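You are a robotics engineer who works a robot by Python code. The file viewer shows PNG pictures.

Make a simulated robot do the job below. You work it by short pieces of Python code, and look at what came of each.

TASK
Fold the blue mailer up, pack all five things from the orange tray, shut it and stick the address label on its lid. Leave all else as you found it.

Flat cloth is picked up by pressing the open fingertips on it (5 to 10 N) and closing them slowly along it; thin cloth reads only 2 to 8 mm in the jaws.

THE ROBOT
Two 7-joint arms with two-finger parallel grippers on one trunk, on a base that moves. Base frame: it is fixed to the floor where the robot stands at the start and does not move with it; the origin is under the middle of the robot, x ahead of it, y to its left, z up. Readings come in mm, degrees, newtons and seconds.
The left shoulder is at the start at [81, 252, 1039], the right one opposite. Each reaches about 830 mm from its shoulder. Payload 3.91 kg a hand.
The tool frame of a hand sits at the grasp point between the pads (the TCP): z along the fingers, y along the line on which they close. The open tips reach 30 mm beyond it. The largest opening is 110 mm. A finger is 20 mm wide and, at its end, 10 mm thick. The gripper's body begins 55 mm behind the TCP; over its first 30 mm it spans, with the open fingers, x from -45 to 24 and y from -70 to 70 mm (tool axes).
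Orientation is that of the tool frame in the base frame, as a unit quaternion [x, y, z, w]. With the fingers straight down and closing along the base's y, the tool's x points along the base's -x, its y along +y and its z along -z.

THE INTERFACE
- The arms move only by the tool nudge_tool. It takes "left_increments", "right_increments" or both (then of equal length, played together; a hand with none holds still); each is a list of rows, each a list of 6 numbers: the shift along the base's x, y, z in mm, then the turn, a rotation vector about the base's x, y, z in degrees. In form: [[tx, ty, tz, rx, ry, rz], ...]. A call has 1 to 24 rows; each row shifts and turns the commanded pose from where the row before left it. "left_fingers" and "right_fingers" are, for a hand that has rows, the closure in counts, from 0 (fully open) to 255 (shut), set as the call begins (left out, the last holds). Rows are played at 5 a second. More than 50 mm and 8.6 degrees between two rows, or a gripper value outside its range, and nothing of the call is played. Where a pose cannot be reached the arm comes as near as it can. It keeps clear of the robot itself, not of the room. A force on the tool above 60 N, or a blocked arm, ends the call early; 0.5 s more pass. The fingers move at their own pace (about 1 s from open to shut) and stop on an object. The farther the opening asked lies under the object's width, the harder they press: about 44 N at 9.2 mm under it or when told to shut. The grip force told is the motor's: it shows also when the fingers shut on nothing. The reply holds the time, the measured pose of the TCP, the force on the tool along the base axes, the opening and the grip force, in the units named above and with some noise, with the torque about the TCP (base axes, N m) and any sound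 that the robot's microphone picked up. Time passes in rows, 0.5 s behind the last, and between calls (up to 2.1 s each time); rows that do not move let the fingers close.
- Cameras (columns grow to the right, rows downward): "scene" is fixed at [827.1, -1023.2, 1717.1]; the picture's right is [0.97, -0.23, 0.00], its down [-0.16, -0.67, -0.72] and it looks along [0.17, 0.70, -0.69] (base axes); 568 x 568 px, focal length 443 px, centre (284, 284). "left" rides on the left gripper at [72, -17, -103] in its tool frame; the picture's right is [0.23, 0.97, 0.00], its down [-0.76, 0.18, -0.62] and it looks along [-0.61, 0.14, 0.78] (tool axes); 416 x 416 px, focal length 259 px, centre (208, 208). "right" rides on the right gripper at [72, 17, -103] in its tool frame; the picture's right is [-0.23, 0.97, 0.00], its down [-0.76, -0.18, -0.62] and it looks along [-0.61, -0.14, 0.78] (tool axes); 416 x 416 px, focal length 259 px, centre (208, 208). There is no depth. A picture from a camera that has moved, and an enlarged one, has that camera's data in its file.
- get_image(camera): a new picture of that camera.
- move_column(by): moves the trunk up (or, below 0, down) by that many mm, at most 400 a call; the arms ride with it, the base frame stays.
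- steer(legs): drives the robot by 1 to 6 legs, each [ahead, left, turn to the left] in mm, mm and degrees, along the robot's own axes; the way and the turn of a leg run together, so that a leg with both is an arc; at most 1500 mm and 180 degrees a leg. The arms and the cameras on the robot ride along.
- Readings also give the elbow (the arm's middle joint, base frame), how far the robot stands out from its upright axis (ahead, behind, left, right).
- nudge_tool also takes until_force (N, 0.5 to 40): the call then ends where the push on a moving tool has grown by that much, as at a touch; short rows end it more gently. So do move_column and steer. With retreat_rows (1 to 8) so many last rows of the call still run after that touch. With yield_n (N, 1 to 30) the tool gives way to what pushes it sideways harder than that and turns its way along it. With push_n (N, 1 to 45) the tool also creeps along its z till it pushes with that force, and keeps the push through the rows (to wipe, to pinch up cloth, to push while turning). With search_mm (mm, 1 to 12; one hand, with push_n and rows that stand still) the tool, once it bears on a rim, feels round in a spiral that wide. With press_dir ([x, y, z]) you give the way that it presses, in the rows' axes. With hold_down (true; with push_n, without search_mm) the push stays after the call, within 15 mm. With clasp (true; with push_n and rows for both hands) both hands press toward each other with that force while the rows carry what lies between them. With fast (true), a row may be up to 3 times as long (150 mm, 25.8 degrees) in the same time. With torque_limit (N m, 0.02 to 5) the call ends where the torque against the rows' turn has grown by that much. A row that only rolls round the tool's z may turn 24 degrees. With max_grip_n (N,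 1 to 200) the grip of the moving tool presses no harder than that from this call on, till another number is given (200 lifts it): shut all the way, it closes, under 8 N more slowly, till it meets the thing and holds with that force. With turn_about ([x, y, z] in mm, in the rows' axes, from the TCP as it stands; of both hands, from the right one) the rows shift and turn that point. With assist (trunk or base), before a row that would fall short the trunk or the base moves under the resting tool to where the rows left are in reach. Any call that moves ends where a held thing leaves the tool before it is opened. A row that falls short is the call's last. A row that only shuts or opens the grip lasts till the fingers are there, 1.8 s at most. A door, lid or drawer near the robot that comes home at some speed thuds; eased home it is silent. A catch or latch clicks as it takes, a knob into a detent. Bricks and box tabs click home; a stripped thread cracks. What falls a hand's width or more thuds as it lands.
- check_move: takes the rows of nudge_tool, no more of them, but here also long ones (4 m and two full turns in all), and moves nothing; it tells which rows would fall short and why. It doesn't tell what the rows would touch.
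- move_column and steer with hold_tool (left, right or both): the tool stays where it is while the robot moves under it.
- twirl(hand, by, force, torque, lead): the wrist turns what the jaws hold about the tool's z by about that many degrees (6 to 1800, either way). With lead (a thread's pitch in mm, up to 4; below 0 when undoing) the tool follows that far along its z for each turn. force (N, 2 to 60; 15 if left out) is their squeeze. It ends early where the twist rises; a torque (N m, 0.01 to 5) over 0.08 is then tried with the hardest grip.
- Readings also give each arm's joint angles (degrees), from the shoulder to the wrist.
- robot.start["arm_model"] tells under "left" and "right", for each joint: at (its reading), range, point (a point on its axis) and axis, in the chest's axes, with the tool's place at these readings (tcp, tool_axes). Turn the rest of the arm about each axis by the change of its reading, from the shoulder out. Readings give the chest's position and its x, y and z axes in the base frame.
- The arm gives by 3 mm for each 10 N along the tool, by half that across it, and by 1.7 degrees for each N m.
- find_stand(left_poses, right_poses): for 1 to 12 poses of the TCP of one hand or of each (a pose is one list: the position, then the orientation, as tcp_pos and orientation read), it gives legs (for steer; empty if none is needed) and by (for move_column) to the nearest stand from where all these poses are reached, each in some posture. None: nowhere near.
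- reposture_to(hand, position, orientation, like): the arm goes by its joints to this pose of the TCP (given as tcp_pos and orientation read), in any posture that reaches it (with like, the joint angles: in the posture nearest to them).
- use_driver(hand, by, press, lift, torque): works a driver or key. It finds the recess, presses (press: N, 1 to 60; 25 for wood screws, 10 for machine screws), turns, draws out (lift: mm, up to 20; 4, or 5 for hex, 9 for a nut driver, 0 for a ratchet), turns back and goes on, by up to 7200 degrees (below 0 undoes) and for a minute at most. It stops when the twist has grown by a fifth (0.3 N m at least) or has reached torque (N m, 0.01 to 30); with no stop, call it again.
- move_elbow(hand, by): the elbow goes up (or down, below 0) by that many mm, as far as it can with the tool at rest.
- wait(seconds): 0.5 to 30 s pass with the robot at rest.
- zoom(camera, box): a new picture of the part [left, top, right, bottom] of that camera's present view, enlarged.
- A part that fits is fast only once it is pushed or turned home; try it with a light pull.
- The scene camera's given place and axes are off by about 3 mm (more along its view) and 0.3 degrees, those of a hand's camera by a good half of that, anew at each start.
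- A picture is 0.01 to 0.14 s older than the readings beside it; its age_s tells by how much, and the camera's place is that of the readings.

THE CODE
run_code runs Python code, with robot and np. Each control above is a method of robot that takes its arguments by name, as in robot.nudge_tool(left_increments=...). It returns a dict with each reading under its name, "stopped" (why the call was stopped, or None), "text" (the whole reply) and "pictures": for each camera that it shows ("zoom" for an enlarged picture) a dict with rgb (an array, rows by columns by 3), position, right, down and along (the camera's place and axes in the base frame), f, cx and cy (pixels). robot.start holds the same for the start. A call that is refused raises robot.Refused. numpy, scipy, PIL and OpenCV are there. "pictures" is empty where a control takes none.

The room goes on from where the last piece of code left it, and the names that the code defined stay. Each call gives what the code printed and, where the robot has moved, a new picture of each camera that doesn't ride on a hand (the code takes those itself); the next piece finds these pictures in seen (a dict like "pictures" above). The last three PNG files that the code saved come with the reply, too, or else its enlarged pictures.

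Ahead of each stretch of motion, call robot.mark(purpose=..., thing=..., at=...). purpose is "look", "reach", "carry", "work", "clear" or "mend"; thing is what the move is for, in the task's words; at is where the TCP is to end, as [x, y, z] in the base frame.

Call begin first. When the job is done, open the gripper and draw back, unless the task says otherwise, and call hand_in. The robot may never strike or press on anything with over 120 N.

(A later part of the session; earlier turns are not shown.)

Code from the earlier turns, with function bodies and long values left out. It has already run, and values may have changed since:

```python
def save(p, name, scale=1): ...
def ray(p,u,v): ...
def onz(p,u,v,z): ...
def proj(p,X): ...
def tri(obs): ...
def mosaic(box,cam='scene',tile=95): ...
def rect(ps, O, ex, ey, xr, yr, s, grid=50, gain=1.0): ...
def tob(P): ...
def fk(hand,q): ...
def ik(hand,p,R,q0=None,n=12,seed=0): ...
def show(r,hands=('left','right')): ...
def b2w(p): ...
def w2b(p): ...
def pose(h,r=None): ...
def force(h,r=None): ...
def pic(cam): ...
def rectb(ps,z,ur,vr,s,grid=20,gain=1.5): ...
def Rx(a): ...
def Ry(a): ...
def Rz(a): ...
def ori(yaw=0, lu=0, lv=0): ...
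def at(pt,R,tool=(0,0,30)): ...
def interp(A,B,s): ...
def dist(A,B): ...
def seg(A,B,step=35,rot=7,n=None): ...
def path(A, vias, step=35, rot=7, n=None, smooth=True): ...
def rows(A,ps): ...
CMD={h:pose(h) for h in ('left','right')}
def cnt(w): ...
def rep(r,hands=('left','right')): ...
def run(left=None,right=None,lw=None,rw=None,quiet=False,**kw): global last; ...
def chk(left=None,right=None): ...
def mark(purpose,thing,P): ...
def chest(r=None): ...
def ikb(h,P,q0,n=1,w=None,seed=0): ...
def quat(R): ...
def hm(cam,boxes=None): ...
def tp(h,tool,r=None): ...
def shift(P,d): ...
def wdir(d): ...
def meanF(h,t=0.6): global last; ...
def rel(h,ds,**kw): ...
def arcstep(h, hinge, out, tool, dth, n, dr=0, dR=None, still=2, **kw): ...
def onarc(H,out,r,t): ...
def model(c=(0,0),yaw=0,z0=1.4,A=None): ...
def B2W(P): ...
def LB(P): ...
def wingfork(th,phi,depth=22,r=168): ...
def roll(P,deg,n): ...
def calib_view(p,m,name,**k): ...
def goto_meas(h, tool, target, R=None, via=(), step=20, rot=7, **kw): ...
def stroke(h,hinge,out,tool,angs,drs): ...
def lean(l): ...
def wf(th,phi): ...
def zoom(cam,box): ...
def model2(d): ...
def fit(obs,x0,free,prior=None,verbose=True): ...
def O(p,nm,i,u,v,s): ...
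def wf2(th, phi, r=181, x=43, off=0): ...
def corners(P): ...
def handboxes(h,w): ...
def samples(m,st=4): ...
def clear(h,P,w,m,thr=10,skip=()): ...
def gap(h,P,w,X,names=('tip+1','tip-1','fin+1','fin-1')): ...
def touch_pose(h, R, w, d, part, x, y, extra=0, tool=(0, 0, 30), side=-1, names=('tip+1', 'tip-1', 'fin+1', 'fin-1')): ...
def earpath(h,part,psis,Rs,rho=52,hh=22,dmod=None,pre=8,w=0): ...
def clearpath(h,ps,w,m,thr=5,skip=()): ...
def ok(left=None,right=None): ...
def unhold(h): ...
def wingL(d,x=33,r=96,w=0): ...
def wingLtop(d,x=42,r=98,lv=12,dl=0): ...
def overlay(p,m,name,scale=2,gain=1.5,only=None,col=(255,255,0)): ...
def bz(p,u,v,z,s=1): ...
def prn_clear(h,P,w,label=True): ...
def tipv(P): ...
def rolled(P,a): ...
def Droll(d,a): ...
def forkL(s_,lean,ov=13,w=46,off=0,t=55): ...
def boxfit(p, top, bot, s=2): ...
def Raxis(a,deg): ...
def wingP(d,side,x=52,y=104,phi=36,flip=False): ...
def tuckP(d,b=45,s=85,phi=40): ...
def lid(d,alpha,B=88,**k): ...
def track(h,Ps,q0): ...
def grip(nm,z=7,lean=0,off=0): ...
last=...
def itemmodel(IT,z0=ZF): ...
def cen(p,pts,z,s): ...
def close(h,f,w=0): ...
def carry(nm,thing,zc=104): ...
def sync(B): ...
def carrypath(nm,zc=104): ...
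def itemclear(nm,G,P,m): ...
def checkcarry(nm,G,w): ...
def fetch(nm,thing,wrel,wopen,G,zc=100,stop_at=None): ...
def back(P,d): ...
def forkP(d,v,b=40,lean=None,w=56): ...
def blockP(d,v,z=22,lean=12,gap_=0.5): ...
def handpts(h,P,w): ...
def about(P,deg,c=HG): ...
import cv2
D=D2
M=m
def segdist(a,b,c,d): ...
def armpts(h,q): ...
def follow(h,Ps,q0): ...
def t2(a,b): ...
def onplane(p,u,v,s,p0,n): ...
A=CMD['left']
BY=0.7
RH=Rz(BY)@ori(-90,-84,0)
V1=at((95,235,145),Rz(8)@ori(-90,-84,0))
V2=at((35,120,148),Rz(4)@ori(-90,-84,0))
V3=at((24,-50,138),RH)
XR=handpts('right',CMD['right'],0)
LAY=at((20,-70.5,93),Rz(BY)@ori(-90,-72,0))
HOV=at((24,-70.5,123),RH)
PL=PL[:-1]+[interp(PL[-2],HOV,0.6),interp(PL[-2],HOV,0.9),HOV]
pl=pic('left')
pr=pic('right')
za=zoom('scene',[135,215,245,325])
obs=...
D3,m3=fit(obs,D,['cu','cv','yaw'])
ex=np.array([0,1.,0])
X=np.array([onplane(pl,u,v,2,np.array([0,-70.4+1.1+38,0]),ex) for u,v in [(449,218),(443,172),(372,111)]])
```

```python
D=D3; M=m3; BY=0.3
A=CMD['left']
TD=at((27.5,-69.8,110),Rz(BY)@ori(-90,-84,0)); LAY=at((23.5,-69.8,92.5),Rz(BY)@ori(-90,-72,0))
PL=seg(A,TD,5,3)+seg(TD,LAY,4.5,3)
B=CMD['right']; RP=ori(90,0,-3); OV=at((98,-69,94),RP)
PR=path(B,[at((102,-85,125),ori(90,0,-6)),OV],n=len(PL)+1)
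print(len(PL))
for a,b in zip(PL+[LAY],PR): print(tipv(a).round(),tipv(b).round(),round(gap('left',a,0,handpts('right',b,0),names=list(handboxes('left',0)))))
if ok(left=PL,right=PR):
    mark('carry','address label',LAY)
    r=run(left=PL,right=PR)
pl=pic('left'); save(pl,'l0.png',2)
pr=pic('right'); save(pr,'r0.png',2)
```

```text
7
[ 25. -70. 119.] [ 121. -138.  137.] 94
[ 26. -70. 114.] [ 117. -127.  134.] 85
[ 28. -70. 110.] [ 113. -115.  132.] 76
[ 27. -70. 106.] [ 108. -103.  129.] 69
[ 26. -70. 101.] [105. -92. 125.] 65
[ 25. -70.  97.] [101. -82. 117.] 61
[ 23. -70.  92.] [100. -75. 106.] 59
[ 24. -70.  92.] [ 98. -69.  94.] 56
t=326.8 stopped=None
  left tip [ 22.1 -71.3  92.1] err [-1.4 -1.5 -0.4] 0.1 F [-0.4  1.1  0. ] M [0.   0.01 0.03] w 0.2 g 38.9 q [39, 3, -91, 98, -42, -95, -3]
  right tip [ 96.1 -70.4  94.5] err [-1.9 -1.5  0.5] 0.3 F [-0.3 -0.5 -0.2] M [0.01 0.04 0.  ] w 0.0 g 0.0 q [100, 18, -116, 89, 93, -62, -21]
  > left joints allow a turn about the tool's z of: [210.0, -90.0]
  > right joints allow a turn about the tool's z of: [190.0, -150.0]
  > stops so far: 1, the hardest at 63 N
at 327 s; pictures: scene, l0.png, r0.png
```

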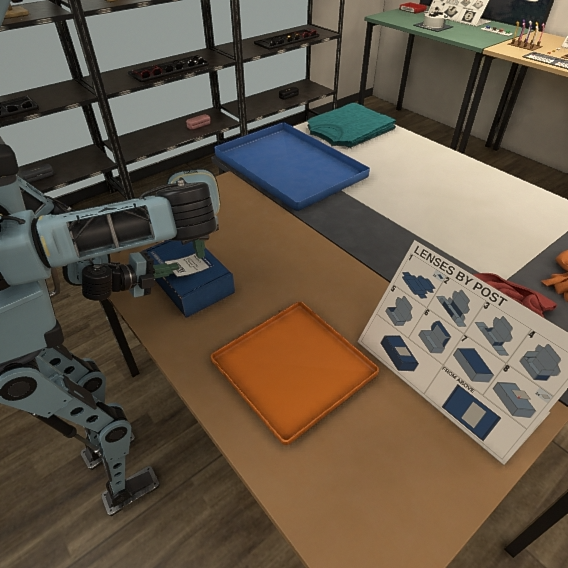

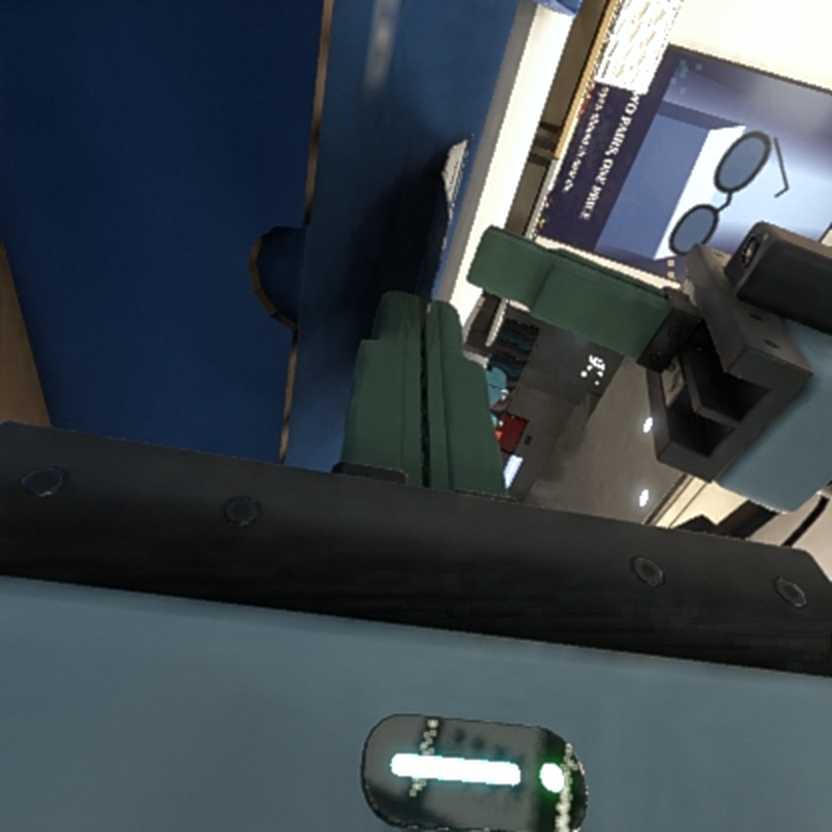

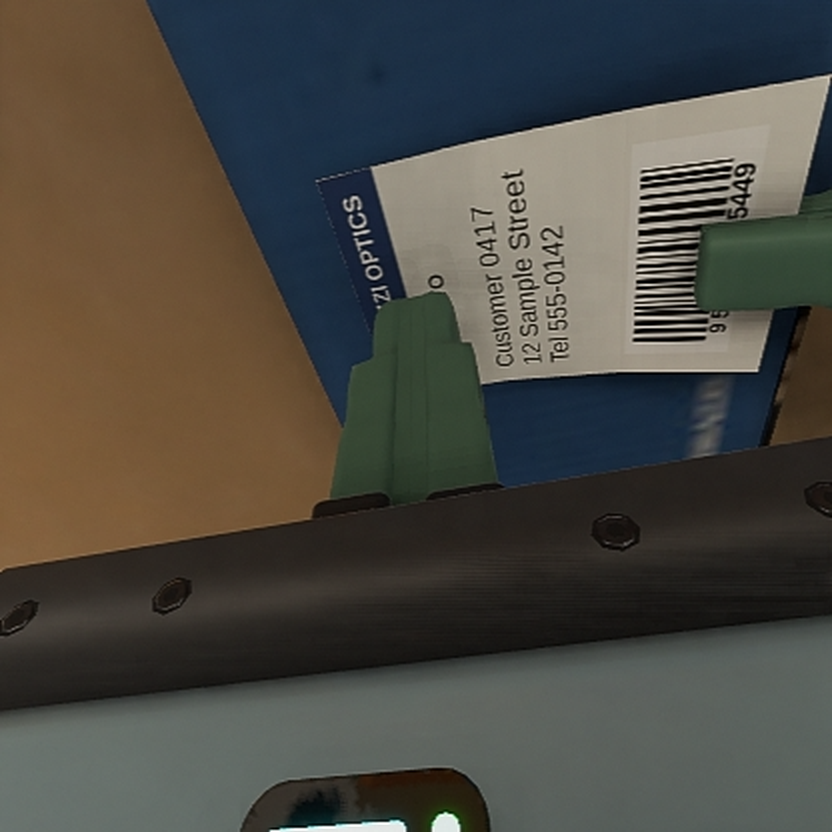

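```python
print('far R corner',cen(pr,[(317,181),(372,311)],79.5,2)[0],'lid back',cen(pr,[(147,0),(342,428)],79,2)[0],'h2 R',cen(pr,[(490,139)],80,2)[0])
za=zoom('scene',[135,215,245,325]); save(za,'za.png',2)
```

```text
far R corner [[ 111.6 -111.4   79.5]
 [ 108.6  -70.6   79.5]] lid back [[ 134.1 -155.2   79. ]
 [ 134.3  -24.6   79. ]] h2 R [[  65.7 -110.8   80. ]]
at 327 s; pictures: za.png
```

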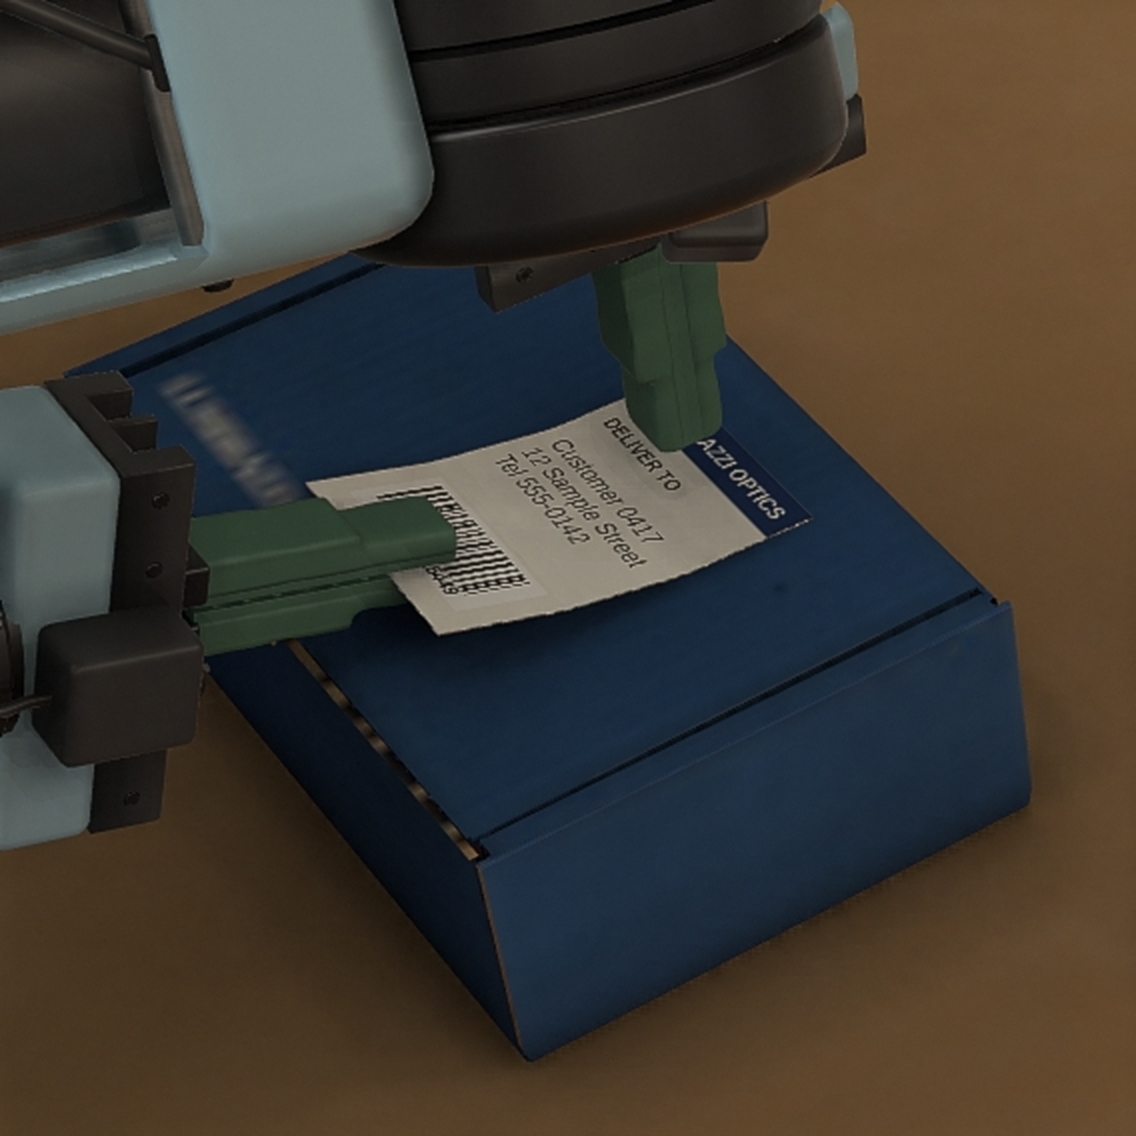

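```python
B=CMD['right']; DN=at((96,-69,83),RP)
mark('work','address label',at((96,-69,78),RP))
r=run(right=[DN,DN,DN,DN],push_n=8,hold_down=True)
print(last['text'][-600:])
pl=pic('left'); save(pl,'l0.png',2)
za=zoom('scene',[135,215,245,325]); save(za,'za.png',2)
```

```text
t=327.8 stopped=None
  right tip [ 93.9 -69.   78. ] err [-2.1 -0.1 -5. ] 0.3 F [-0.9 -1.5  7.9] M [-0.14 -0.02 -0.04] w 0.0 g 0.0 q [98, 18, -116, 88, 91, -60, -20]
  > left_mean force: [0.73, 0.21, -0.59]
  > right_mean force: [-0.41, -0.93, 5.02]
  > right joints allow a turn about the tool's z of: [190.0, -150.0]
  > stops so far: 1, the hardest at 63 N
mean force: [-0.41, -0.93, 5.02]
right_still pressing with: 8
right_moment: [-0.12, -0.08, -0.04]
right_width: 0.0
right_grasp_force: 0.0
right_joint angles: [98.0, 17.8, -116.2, 87.7, 91.3, -60.4, -20.4]
right_elbow: [809.0, -312.3, 1235.5]
right joints allow a turn about the tool's z of: [190.0, -150.0]
trunk travel left (down, up): [-506.0, 8.0]
robot x, y, heading: [368.5, -146.4, 24.3]
stands out: [512.0, 280.0, 313.0, 404.0]
chest position: [359.5, -153.6, 1256.9]
chest axes: [[0.9012, 0.4048, -0.155], [-0.4098, 0.9122, 0.0], [0.1414, 0.0635, 0.9879]]
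stops so far: 1, the hardest at 63 N
at 328 s; pictures: scene, l0.png, za.png
```

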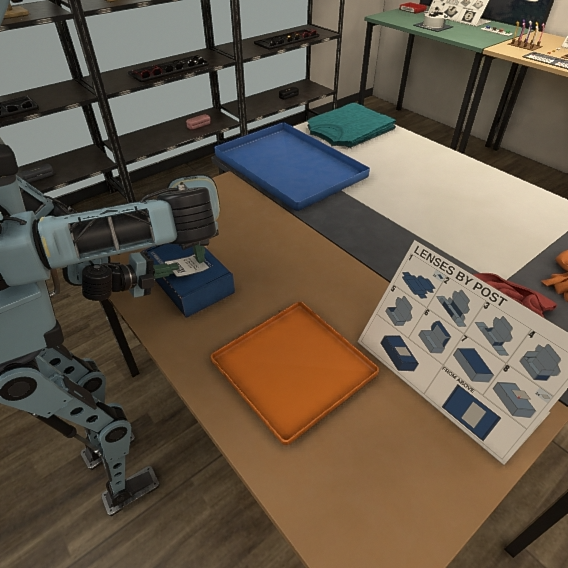

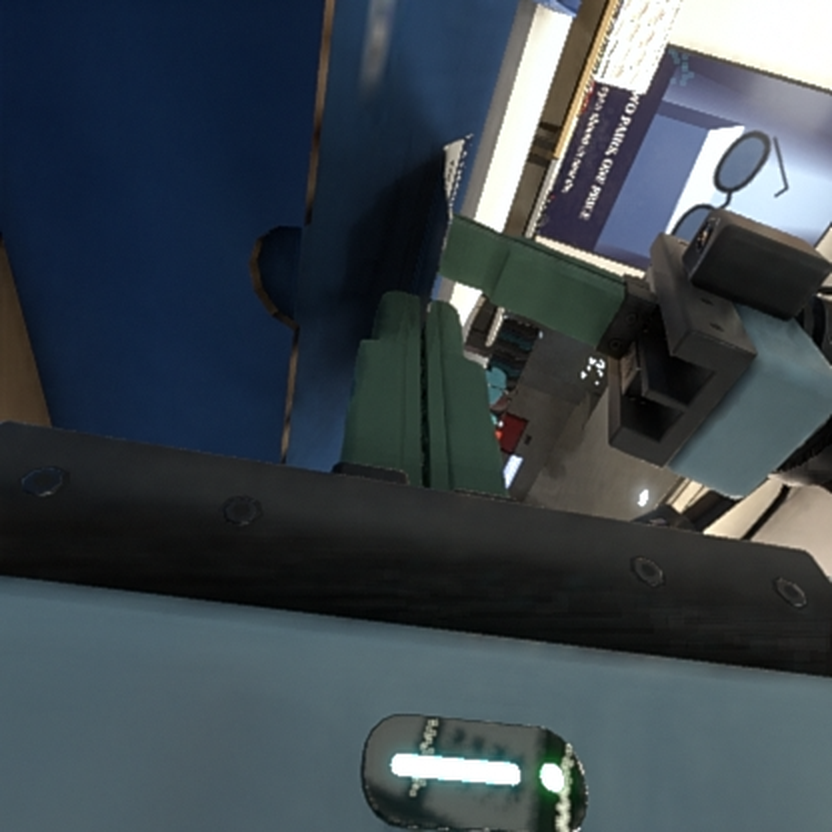

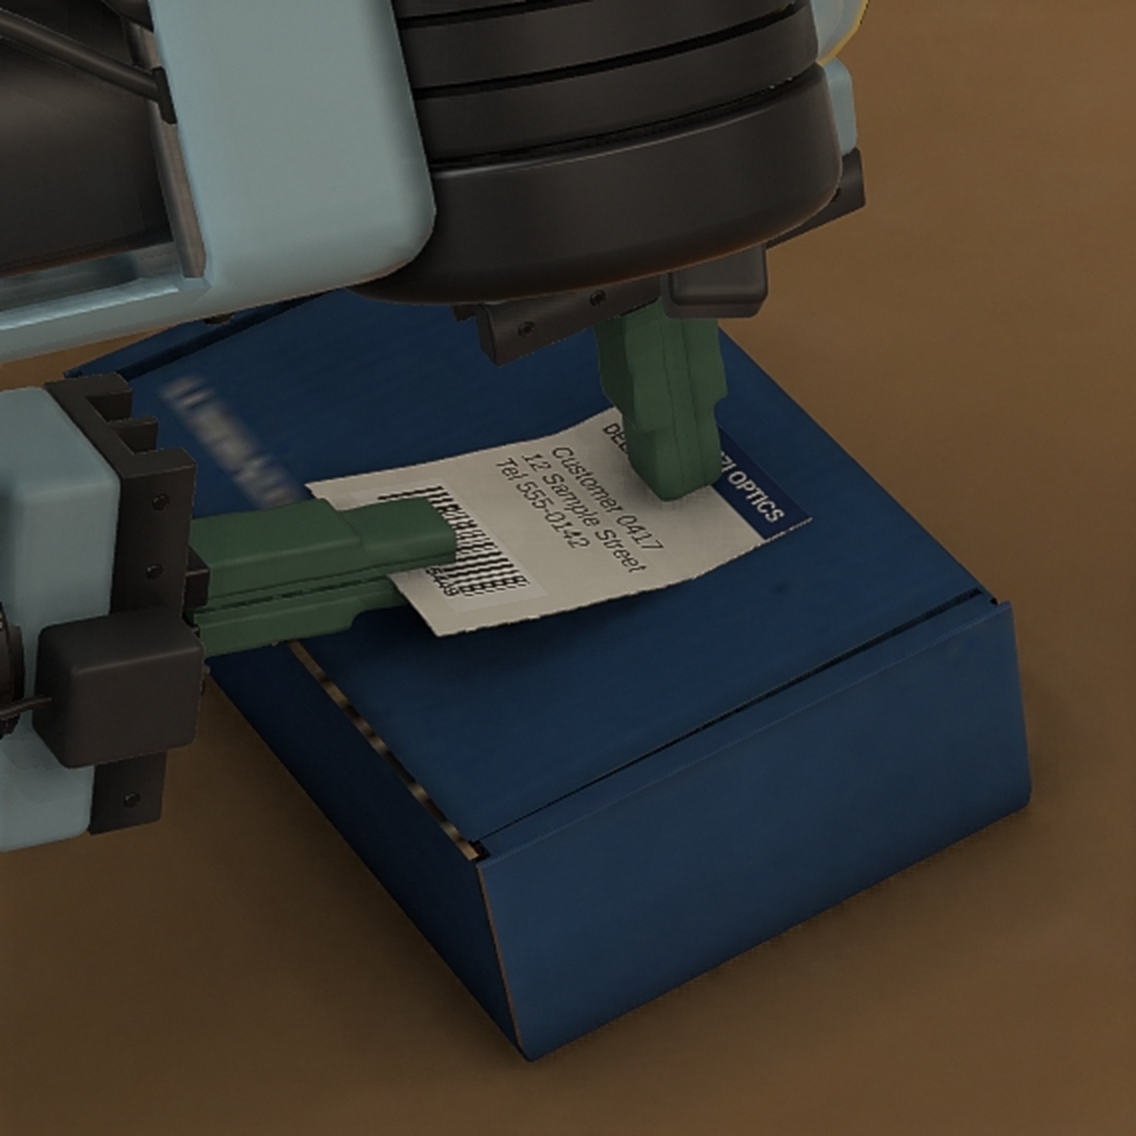

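```python
A=CMD['left']
A1=shift(A,(0,0,1)); A2=shift(A,(0,0,2)); A3=shift(A,(0,0,2.5))
A4=back(A3,12); A5=back(A3,28)
print(tipv(A5))
REST=at((20,175,125),ori(-90,-75,0))
P2=path(A5,[at((-22,-40,118),ori(-90,-73,0)),at((-15,90,125),ori(-90,-75,0)),REST],step=32)
for a in P2: print(tipv(a).round(),clear('left',a,8,M,20)[:2],round(gap('left',a,8,handpts('right',CMD['right'],0),names=list(handboxes('left',8)))))
print(track('left',[A5,P2[3],REST],last['left_joint angles']))
mark('clear','address label',A5)
r=run(left=[A1,A2,A3,A4,A5],lw=8)
pl=pic('left'); save(pl,'l0.png',2)
za=zoom('scene',[135,215,245,325]); save(za,'za.png',2)
```

```text
[ -3.12921742 -69.93943153 103.65247584]
[-17. -47. 114.] [] 48
[-21. -19. 119.] [] 52
[-19.   9. 121.] [] 65
[-18.  38. 122.] [] 87
[-16.  67. 124.] [] 111
[-12.  95. 125.] [] 134
[ -2. 122. 125.] [] 153
[  9. 148. 125.] [] 173
[ 20. 175. 125.] [] 192
['e0 m21(q2)', 'e0 m22(q4)', 'e0 m13(q4)']
t=329.3 stopped=None
  left tip [ -6.7 -70.4 104. ] err [-3.6 -0.4  0.4] 0.1 F [-0.5 -0.3 -0.1] M [ 0.02 -0.01 -0.01] w 7.8 g 0.1 q [38, 3, -93, 102, -44, -99, -4]
  > left joints allow a turn about the tool's z of: [210.0, -90.0]
  > stops so far: 1, the hardest at 63 N
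at 329 s; pictures: scene, l0.png, za.png
```

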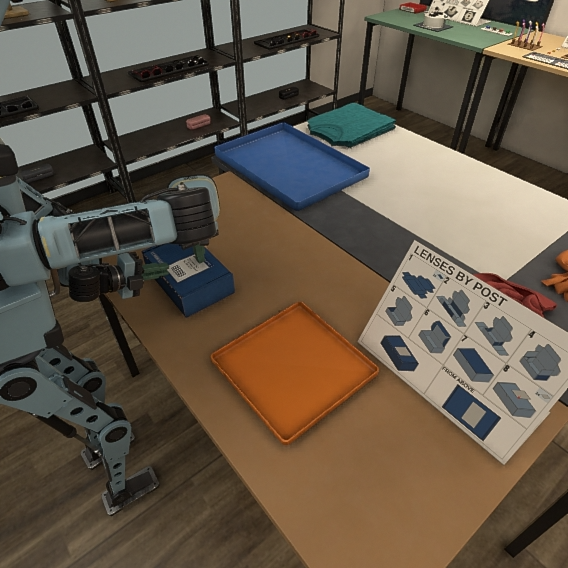

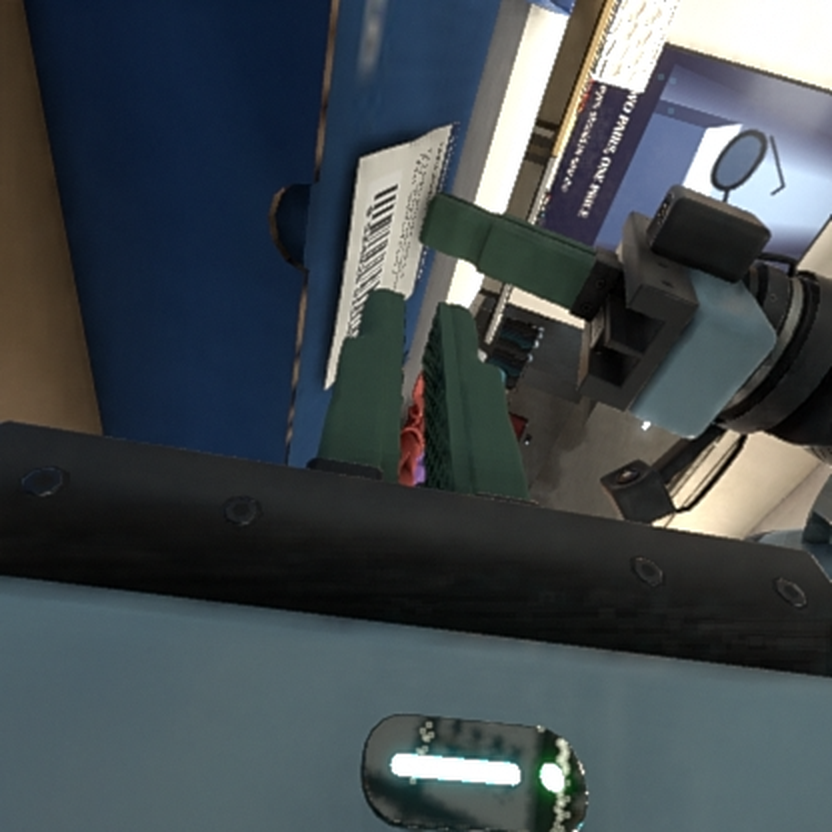

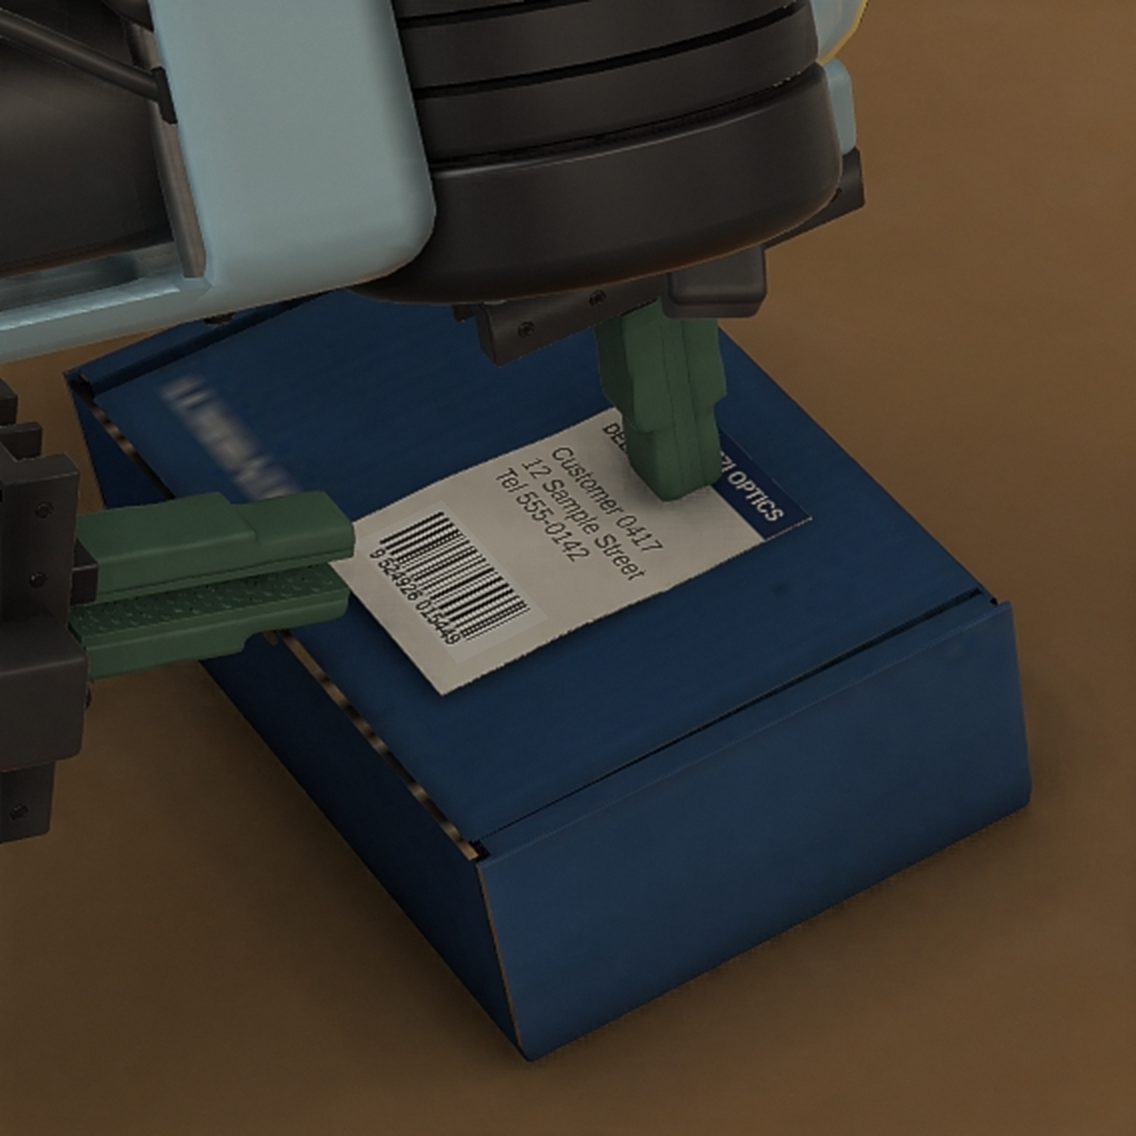

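```python
A=CMD['left']; SIDE=at((-12,70,140),ori(-90,-74,0))
PL=path(A,[at((-22,-40,122),ori(-90,-73,0)),SIDE],step=32)
B=CMD['right']
PR=path(B,[at((94,-69,90),RP),at((62,-69,93),RP),at((57.5,-69,85),RP)],n=len(PL))
for a,b in zip(PL,PR): print(tipv(a).round(),tipv(b).round(),round(gap('left',a,8,handpts('right',b,0),names=list(handboxes('left',8)))))
print(round(gap('left',SIDE,8,handpts('right',at((16,-69,74),RP),0),names=list(handboxes('left',8)))))
if ok(left=PL,right=PR):
    mark('work','address label',at((57.5,-69,77),RP))
    r=run(left=PL,right=PR)
    DN=at((57.5,-69,81),RP)
    r=run(right=[DN]*5,push_n=9)
pl=pic('left'); save(pl,'l0.png',2)
za=zoom('scene',[135,215,245,325]); save(za,'za.png',2)
```

```text
[-17. -47. 117.] [ 91. -69.  86.] 51
[-20. -19. 125.] [ 83. -69.  90.] 48
[-17.  11. 130.] [ 74. -69.  91.] 59
[-15.  40. 135.] [ 64. -69.  90.] 76
[-12.  70. 140.] [ 58. -69.  85.] 94
78
t=330.9 stopped=None
  left tip [-13.7  68.  141.4] err [-1.7 -1.9  1.5] 0.3 F [-0.2 -0.2  0. ] M [-0.01 -0.    0.  ] w 7.8 g 0.1 q [37, 27, -90, 128, -47, -98, -8]
  right tip [ 56.9 -68.8  82.5] err [-0.7  0.3 -2.5] 0.3 F [-0.7  0.7  0.5] M [-0.03 -0.01 -0.01] w 0.0 g 0.0 q [100, 20, -117, 97, 88, -60, -12]
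  > left joints allow a turn about the tool's z of: [180.0, -90.0]
  > right joints allow a turn about the tool's z of: [180.0, -160.0]
  > stops so far: 1, the hardest at 63 N
t=332.1 stopped=None
  right tip [ 56.8 -69.   76.2] err [-0.7  0.2 -4.8] 0.4 F [-1.2 -2.9  9.3] M [-0.18  0.02 -0.05] w 0.0 g 0.1 q [99, 19, -118, 96, 87, -60, -12]
  > left_mean force: [0.09, -0.04, 0.11]
  > right_mean force: [-0.57, -1.91, 9.69]
  > right joints allow a turn about the tool's z of: [180.0, -160.0]
  > stops so far: 1, the hardest at 63 N
at 332 s; pictures: scene, l0.png, za.png
```

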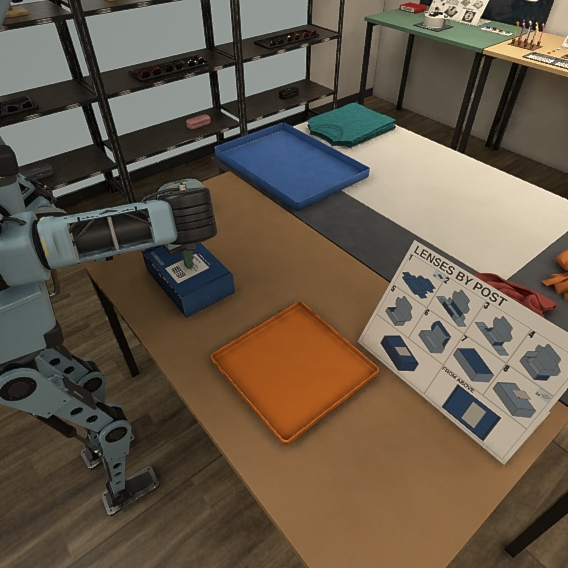

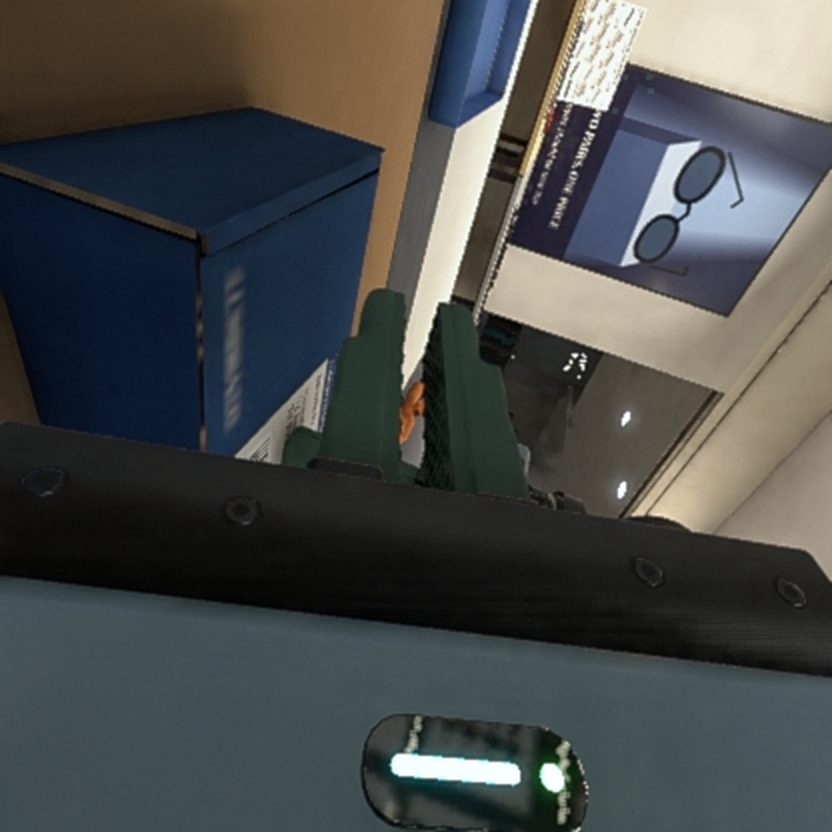

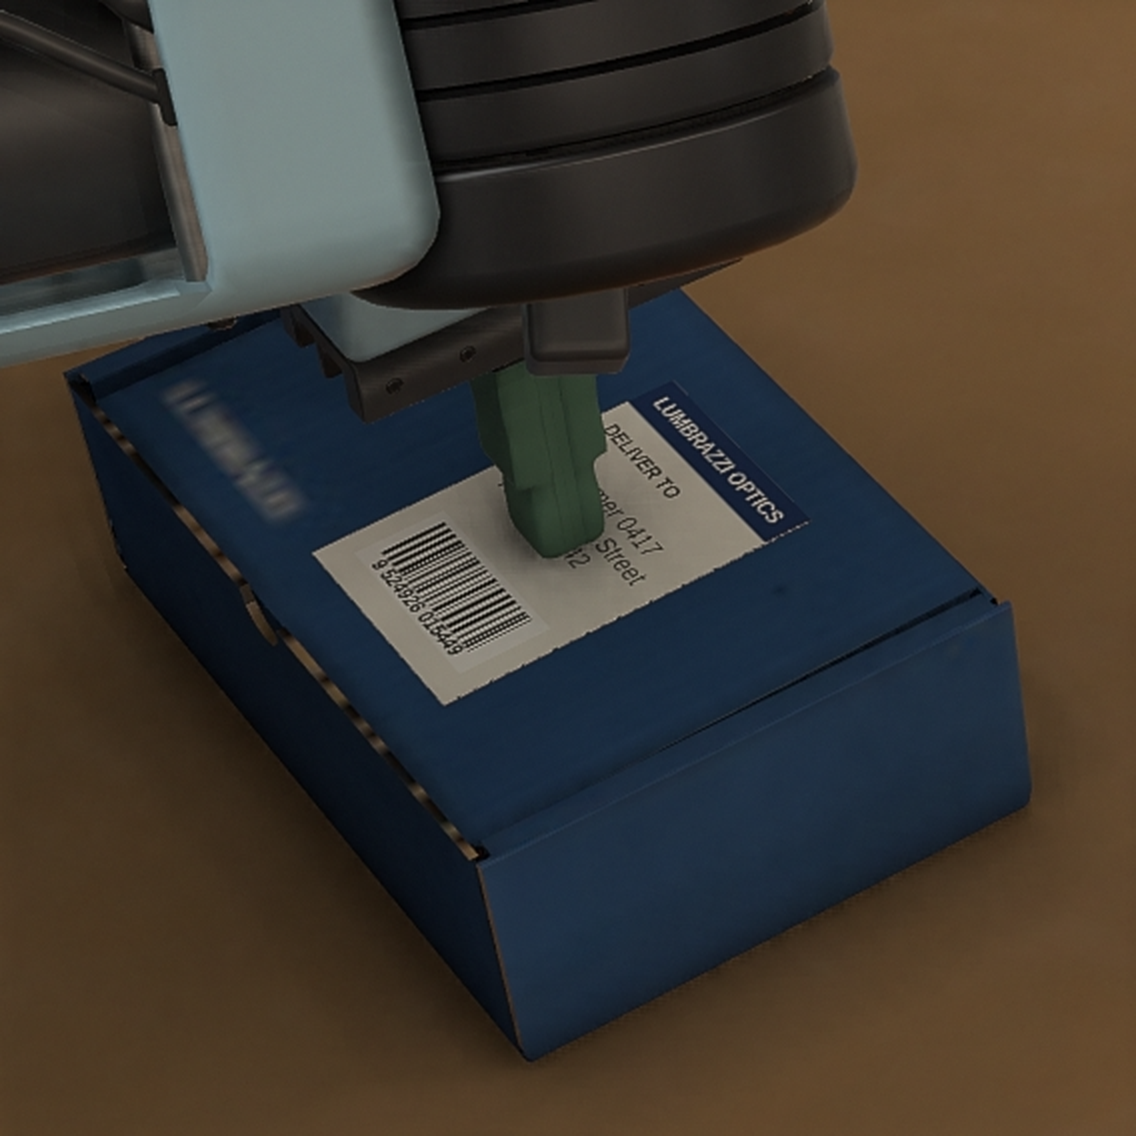

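```python
B=CMD['right']
PR=[at((56,-69,86),RP),at((44,-69,90),RP),at((28,-69,89),RP),at((19.5,-69,83),RP)]
mark('work','address label',at((19,-69,75),RP))
r=run(right=PR,quiet=True)
DN=at((19,-69,79),RP)
r=run(right=[DN]*5,push_n=9)
pr=pic('right'); save(pr,'r0.png',2)
za=zoom('scene',[135,215,245,325]); save(za,'za.png',2)
```

```text
t=334.5 stopped=None
  right tip [ 19.5 -68.2  75.7] err [ 0.4  0.7 -3.3] 0.3 F [ 0.1 -3.2  8.1] M [-0.13 -0.03  0.  ] w 0.0 g 0.8 q [99, 21, -118, 105, 82, -60, -5]
  > left_mean force: [0.21, -0.11, 0.13]
  > right_mean force: [0.86, -2.27, 10.95]
  > right joints allow a turn about the tool's z of: [180.0, -160.0]
  > stops so far: 1, the hardest at 63 N
at 335 s; pictures: scene, r0.png, za.png
```

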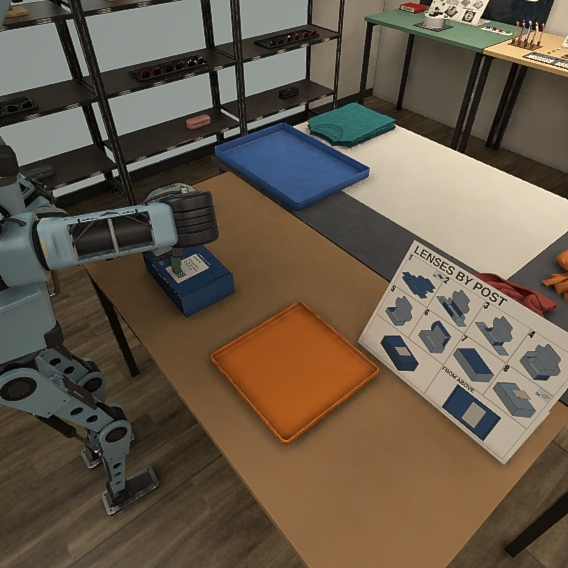

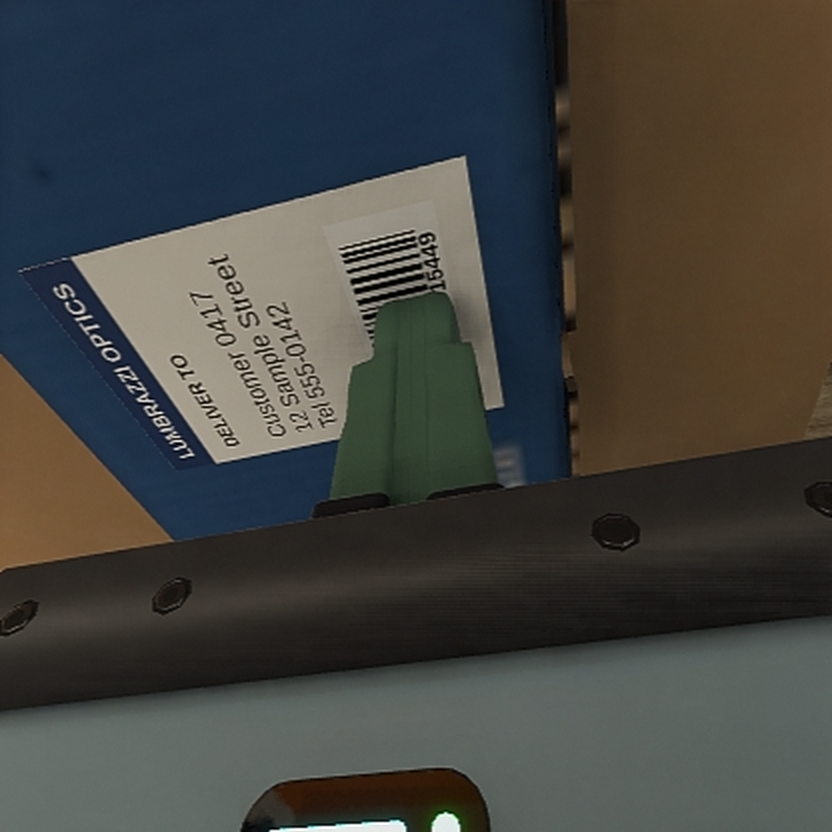

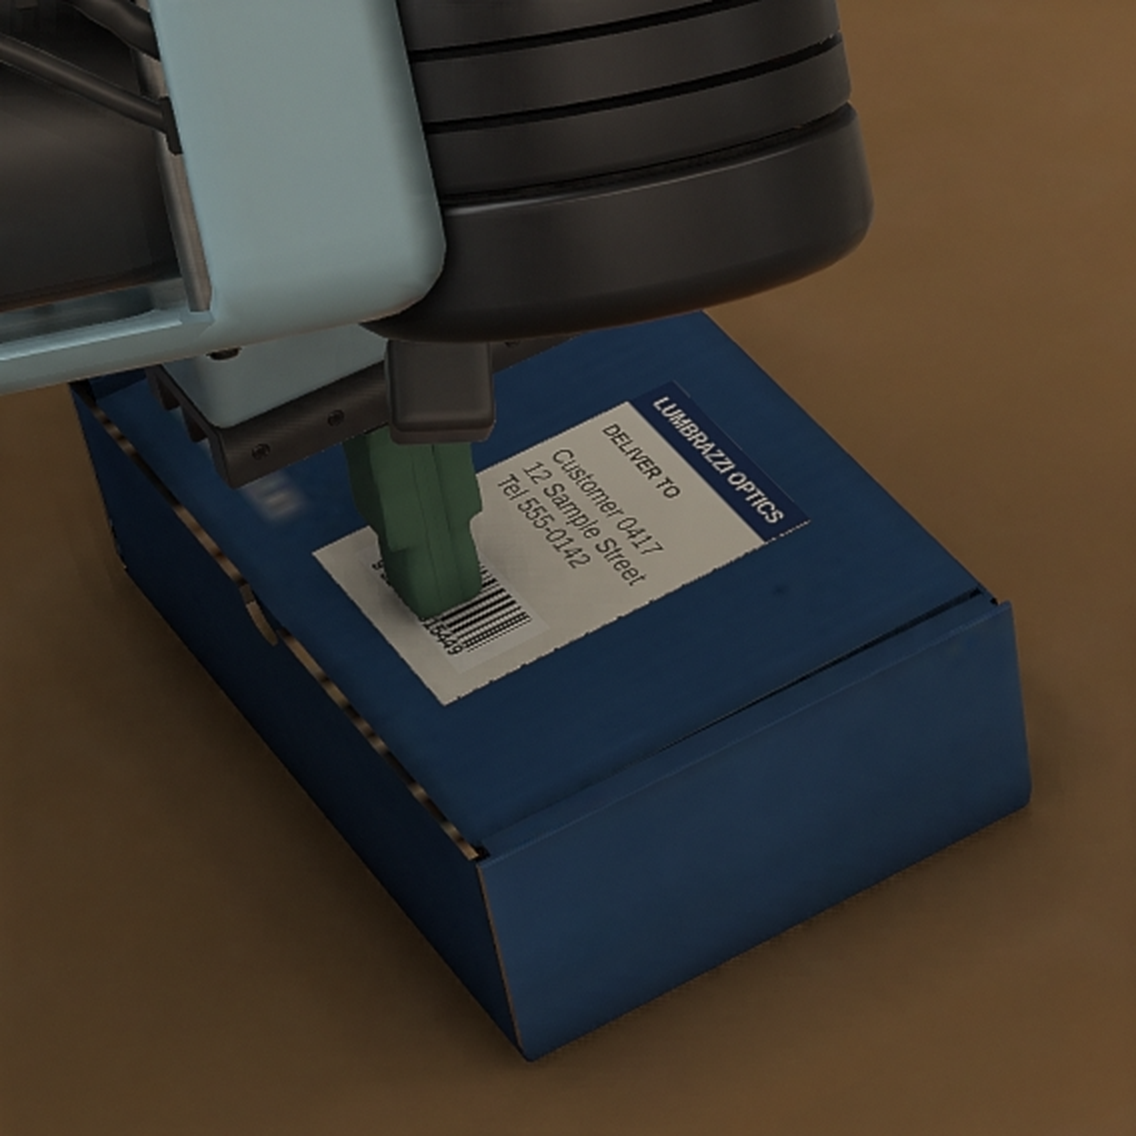

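```python
za0=za
B=CMD['right']
PR=[shift(B,(-1*k,-4*k,0)) for k in (1,2,3)]
mark('work','address label',PR[-1])
r=run(right=PR,push_n=6)
za=zoom('scene',[135,215,245,325]); save(za,'za.png',2)
a0=np.asarray(za0['rgb']).astype(float).mean(2); a1=np.asarray(za['rgb']).astype(float).mean(2)
def sh(a0,a1,x0,y0,x1,y1):
    (dx,dy),c=cv2.phaseCorrelate(a0[y0:y1,x0:x1].copy(),a1[y0:y1,x0:x1].copy(),cv2.createHanningWindow((x1-x0,y1-y0),cv2.CV_64F)); return round(dx,2),round(dy,2),round(c,2)
print('label',sh(a0,a1,290,200,400,290),'box corner',sh(a0,a1,215,390,300,545),sh(a0,a1,460,270,540,420))
```

```text
t=335.4 stopped=None
  right tip [ 15.  -77.7  76.2] err [-1.5  2.3  0.4] 0.5 F [1.4 3.  6.5] M [ 0.02 -0.1   0.03] w 0.0 g 1.5 q [99, 23, -118, 106, 82, -59, -5]
  > right joints allow a turn about the tool's z of: [180.0, -160.0]
  > stops so far: 1, the hardest at 63 N
label (2.53, 8.19, 0.73) box corner (3.54, 10.2, 0.96) (4.12, 8.61, 0.79)
at 335 s; pictures: scene, za.png
```

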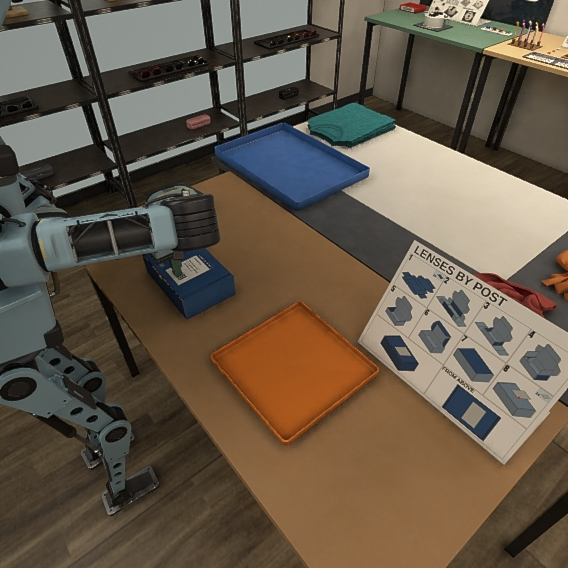

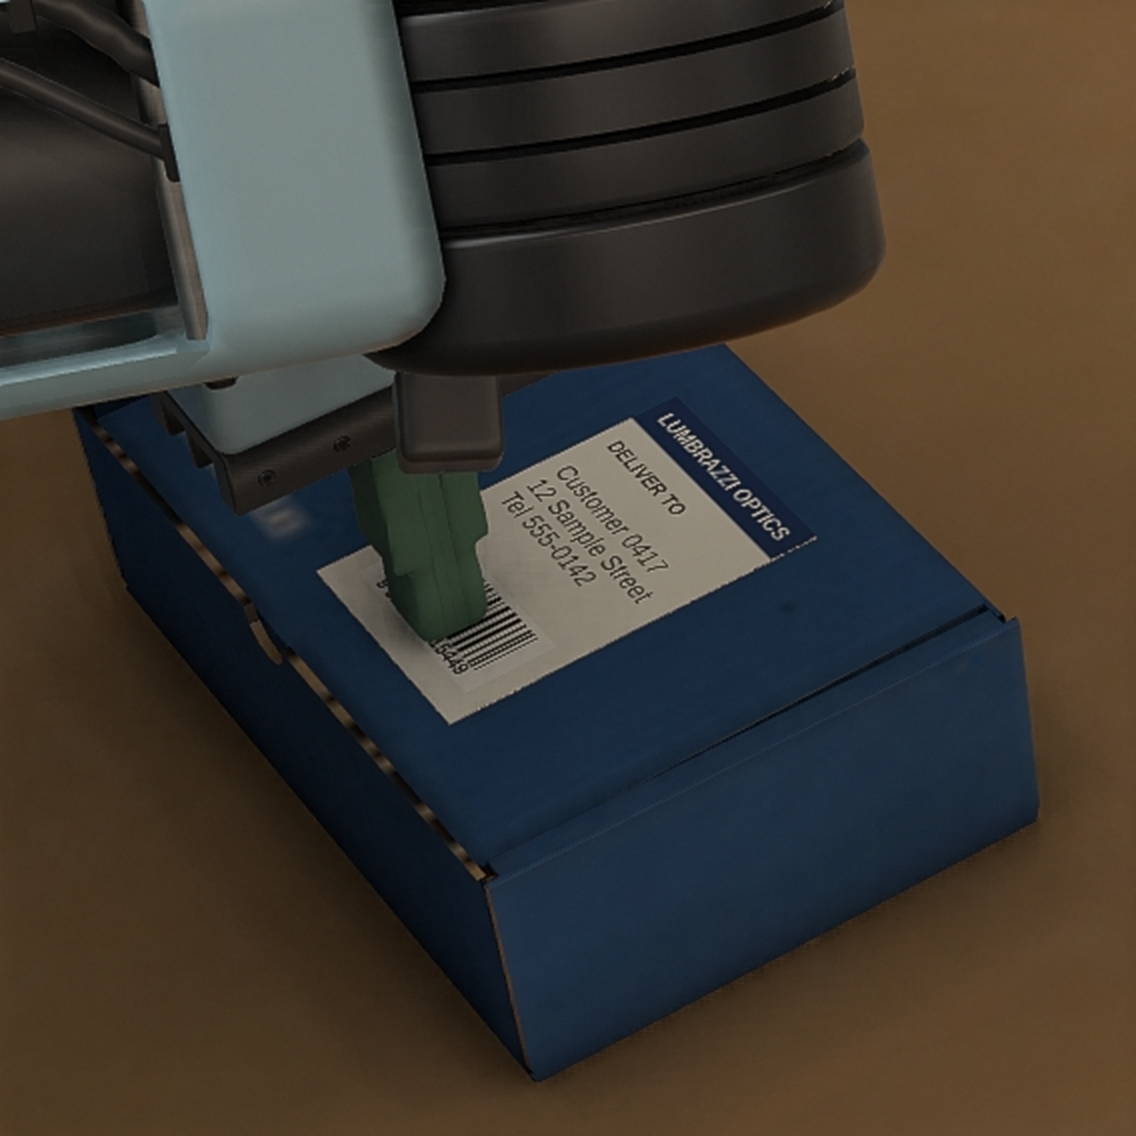

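```python
B=CMD['right']
PR=[shift(B,(0,0,14)),shift(B,(3,-8,38)),shift(B,(8,-22,58))]
mark('clear','address label',PR[-1])
r=run(right=PR)
pl=pic('left'); save(pl,'l0.png',2)
pr=pic('right'); save(pr,'r0.png',2)
za=zoom('scene',[135,215,245,325]); save(za,'za.png',2)
for P in (at((90,200,215),ori(-90,-40,0)),at((75,205,190),ori(-90,-50,0)),at((55,200,150),ori(-90,-70,0)),at((60,215,175),ori(-90,-62,0))):
    print(track('left',[CMD['left'],P],last['left_joint angles']))
print(track('right',[CMD['right'],at((40,-270,220),ori(90,-10,-10))],last['right_joint angles']))
```

```text
t=336.5 stopped=None
  right tip [  24.7 -102.7  132.2] err [ 1.8 -2.9 -2. ] 0.4 F [-0.7 -0.1  0. ] M [ 0.    0.01 -0.02] w 0.0 g 0.2 q [105, 29, -115, 111, 88, -64, -9]
  > right joints allow a turn about the tool's z of: [180.0, -160.0]
  > stops so far: 1, the hardest at 63 N
['e0 m16(q4)', 'e0 m11(q4)']
['e0 m16(q4)', 'e0 m6(q4)']
['e0 m16(q4)', 'e0 m10(q4)']
['e0 m16(q4)', 'e0 m4(q4)']
['e0 m32(q4)', 'e0 m21(q4)']
at 336 s; pictures: scene, l0.png, r0.png, za.png
```

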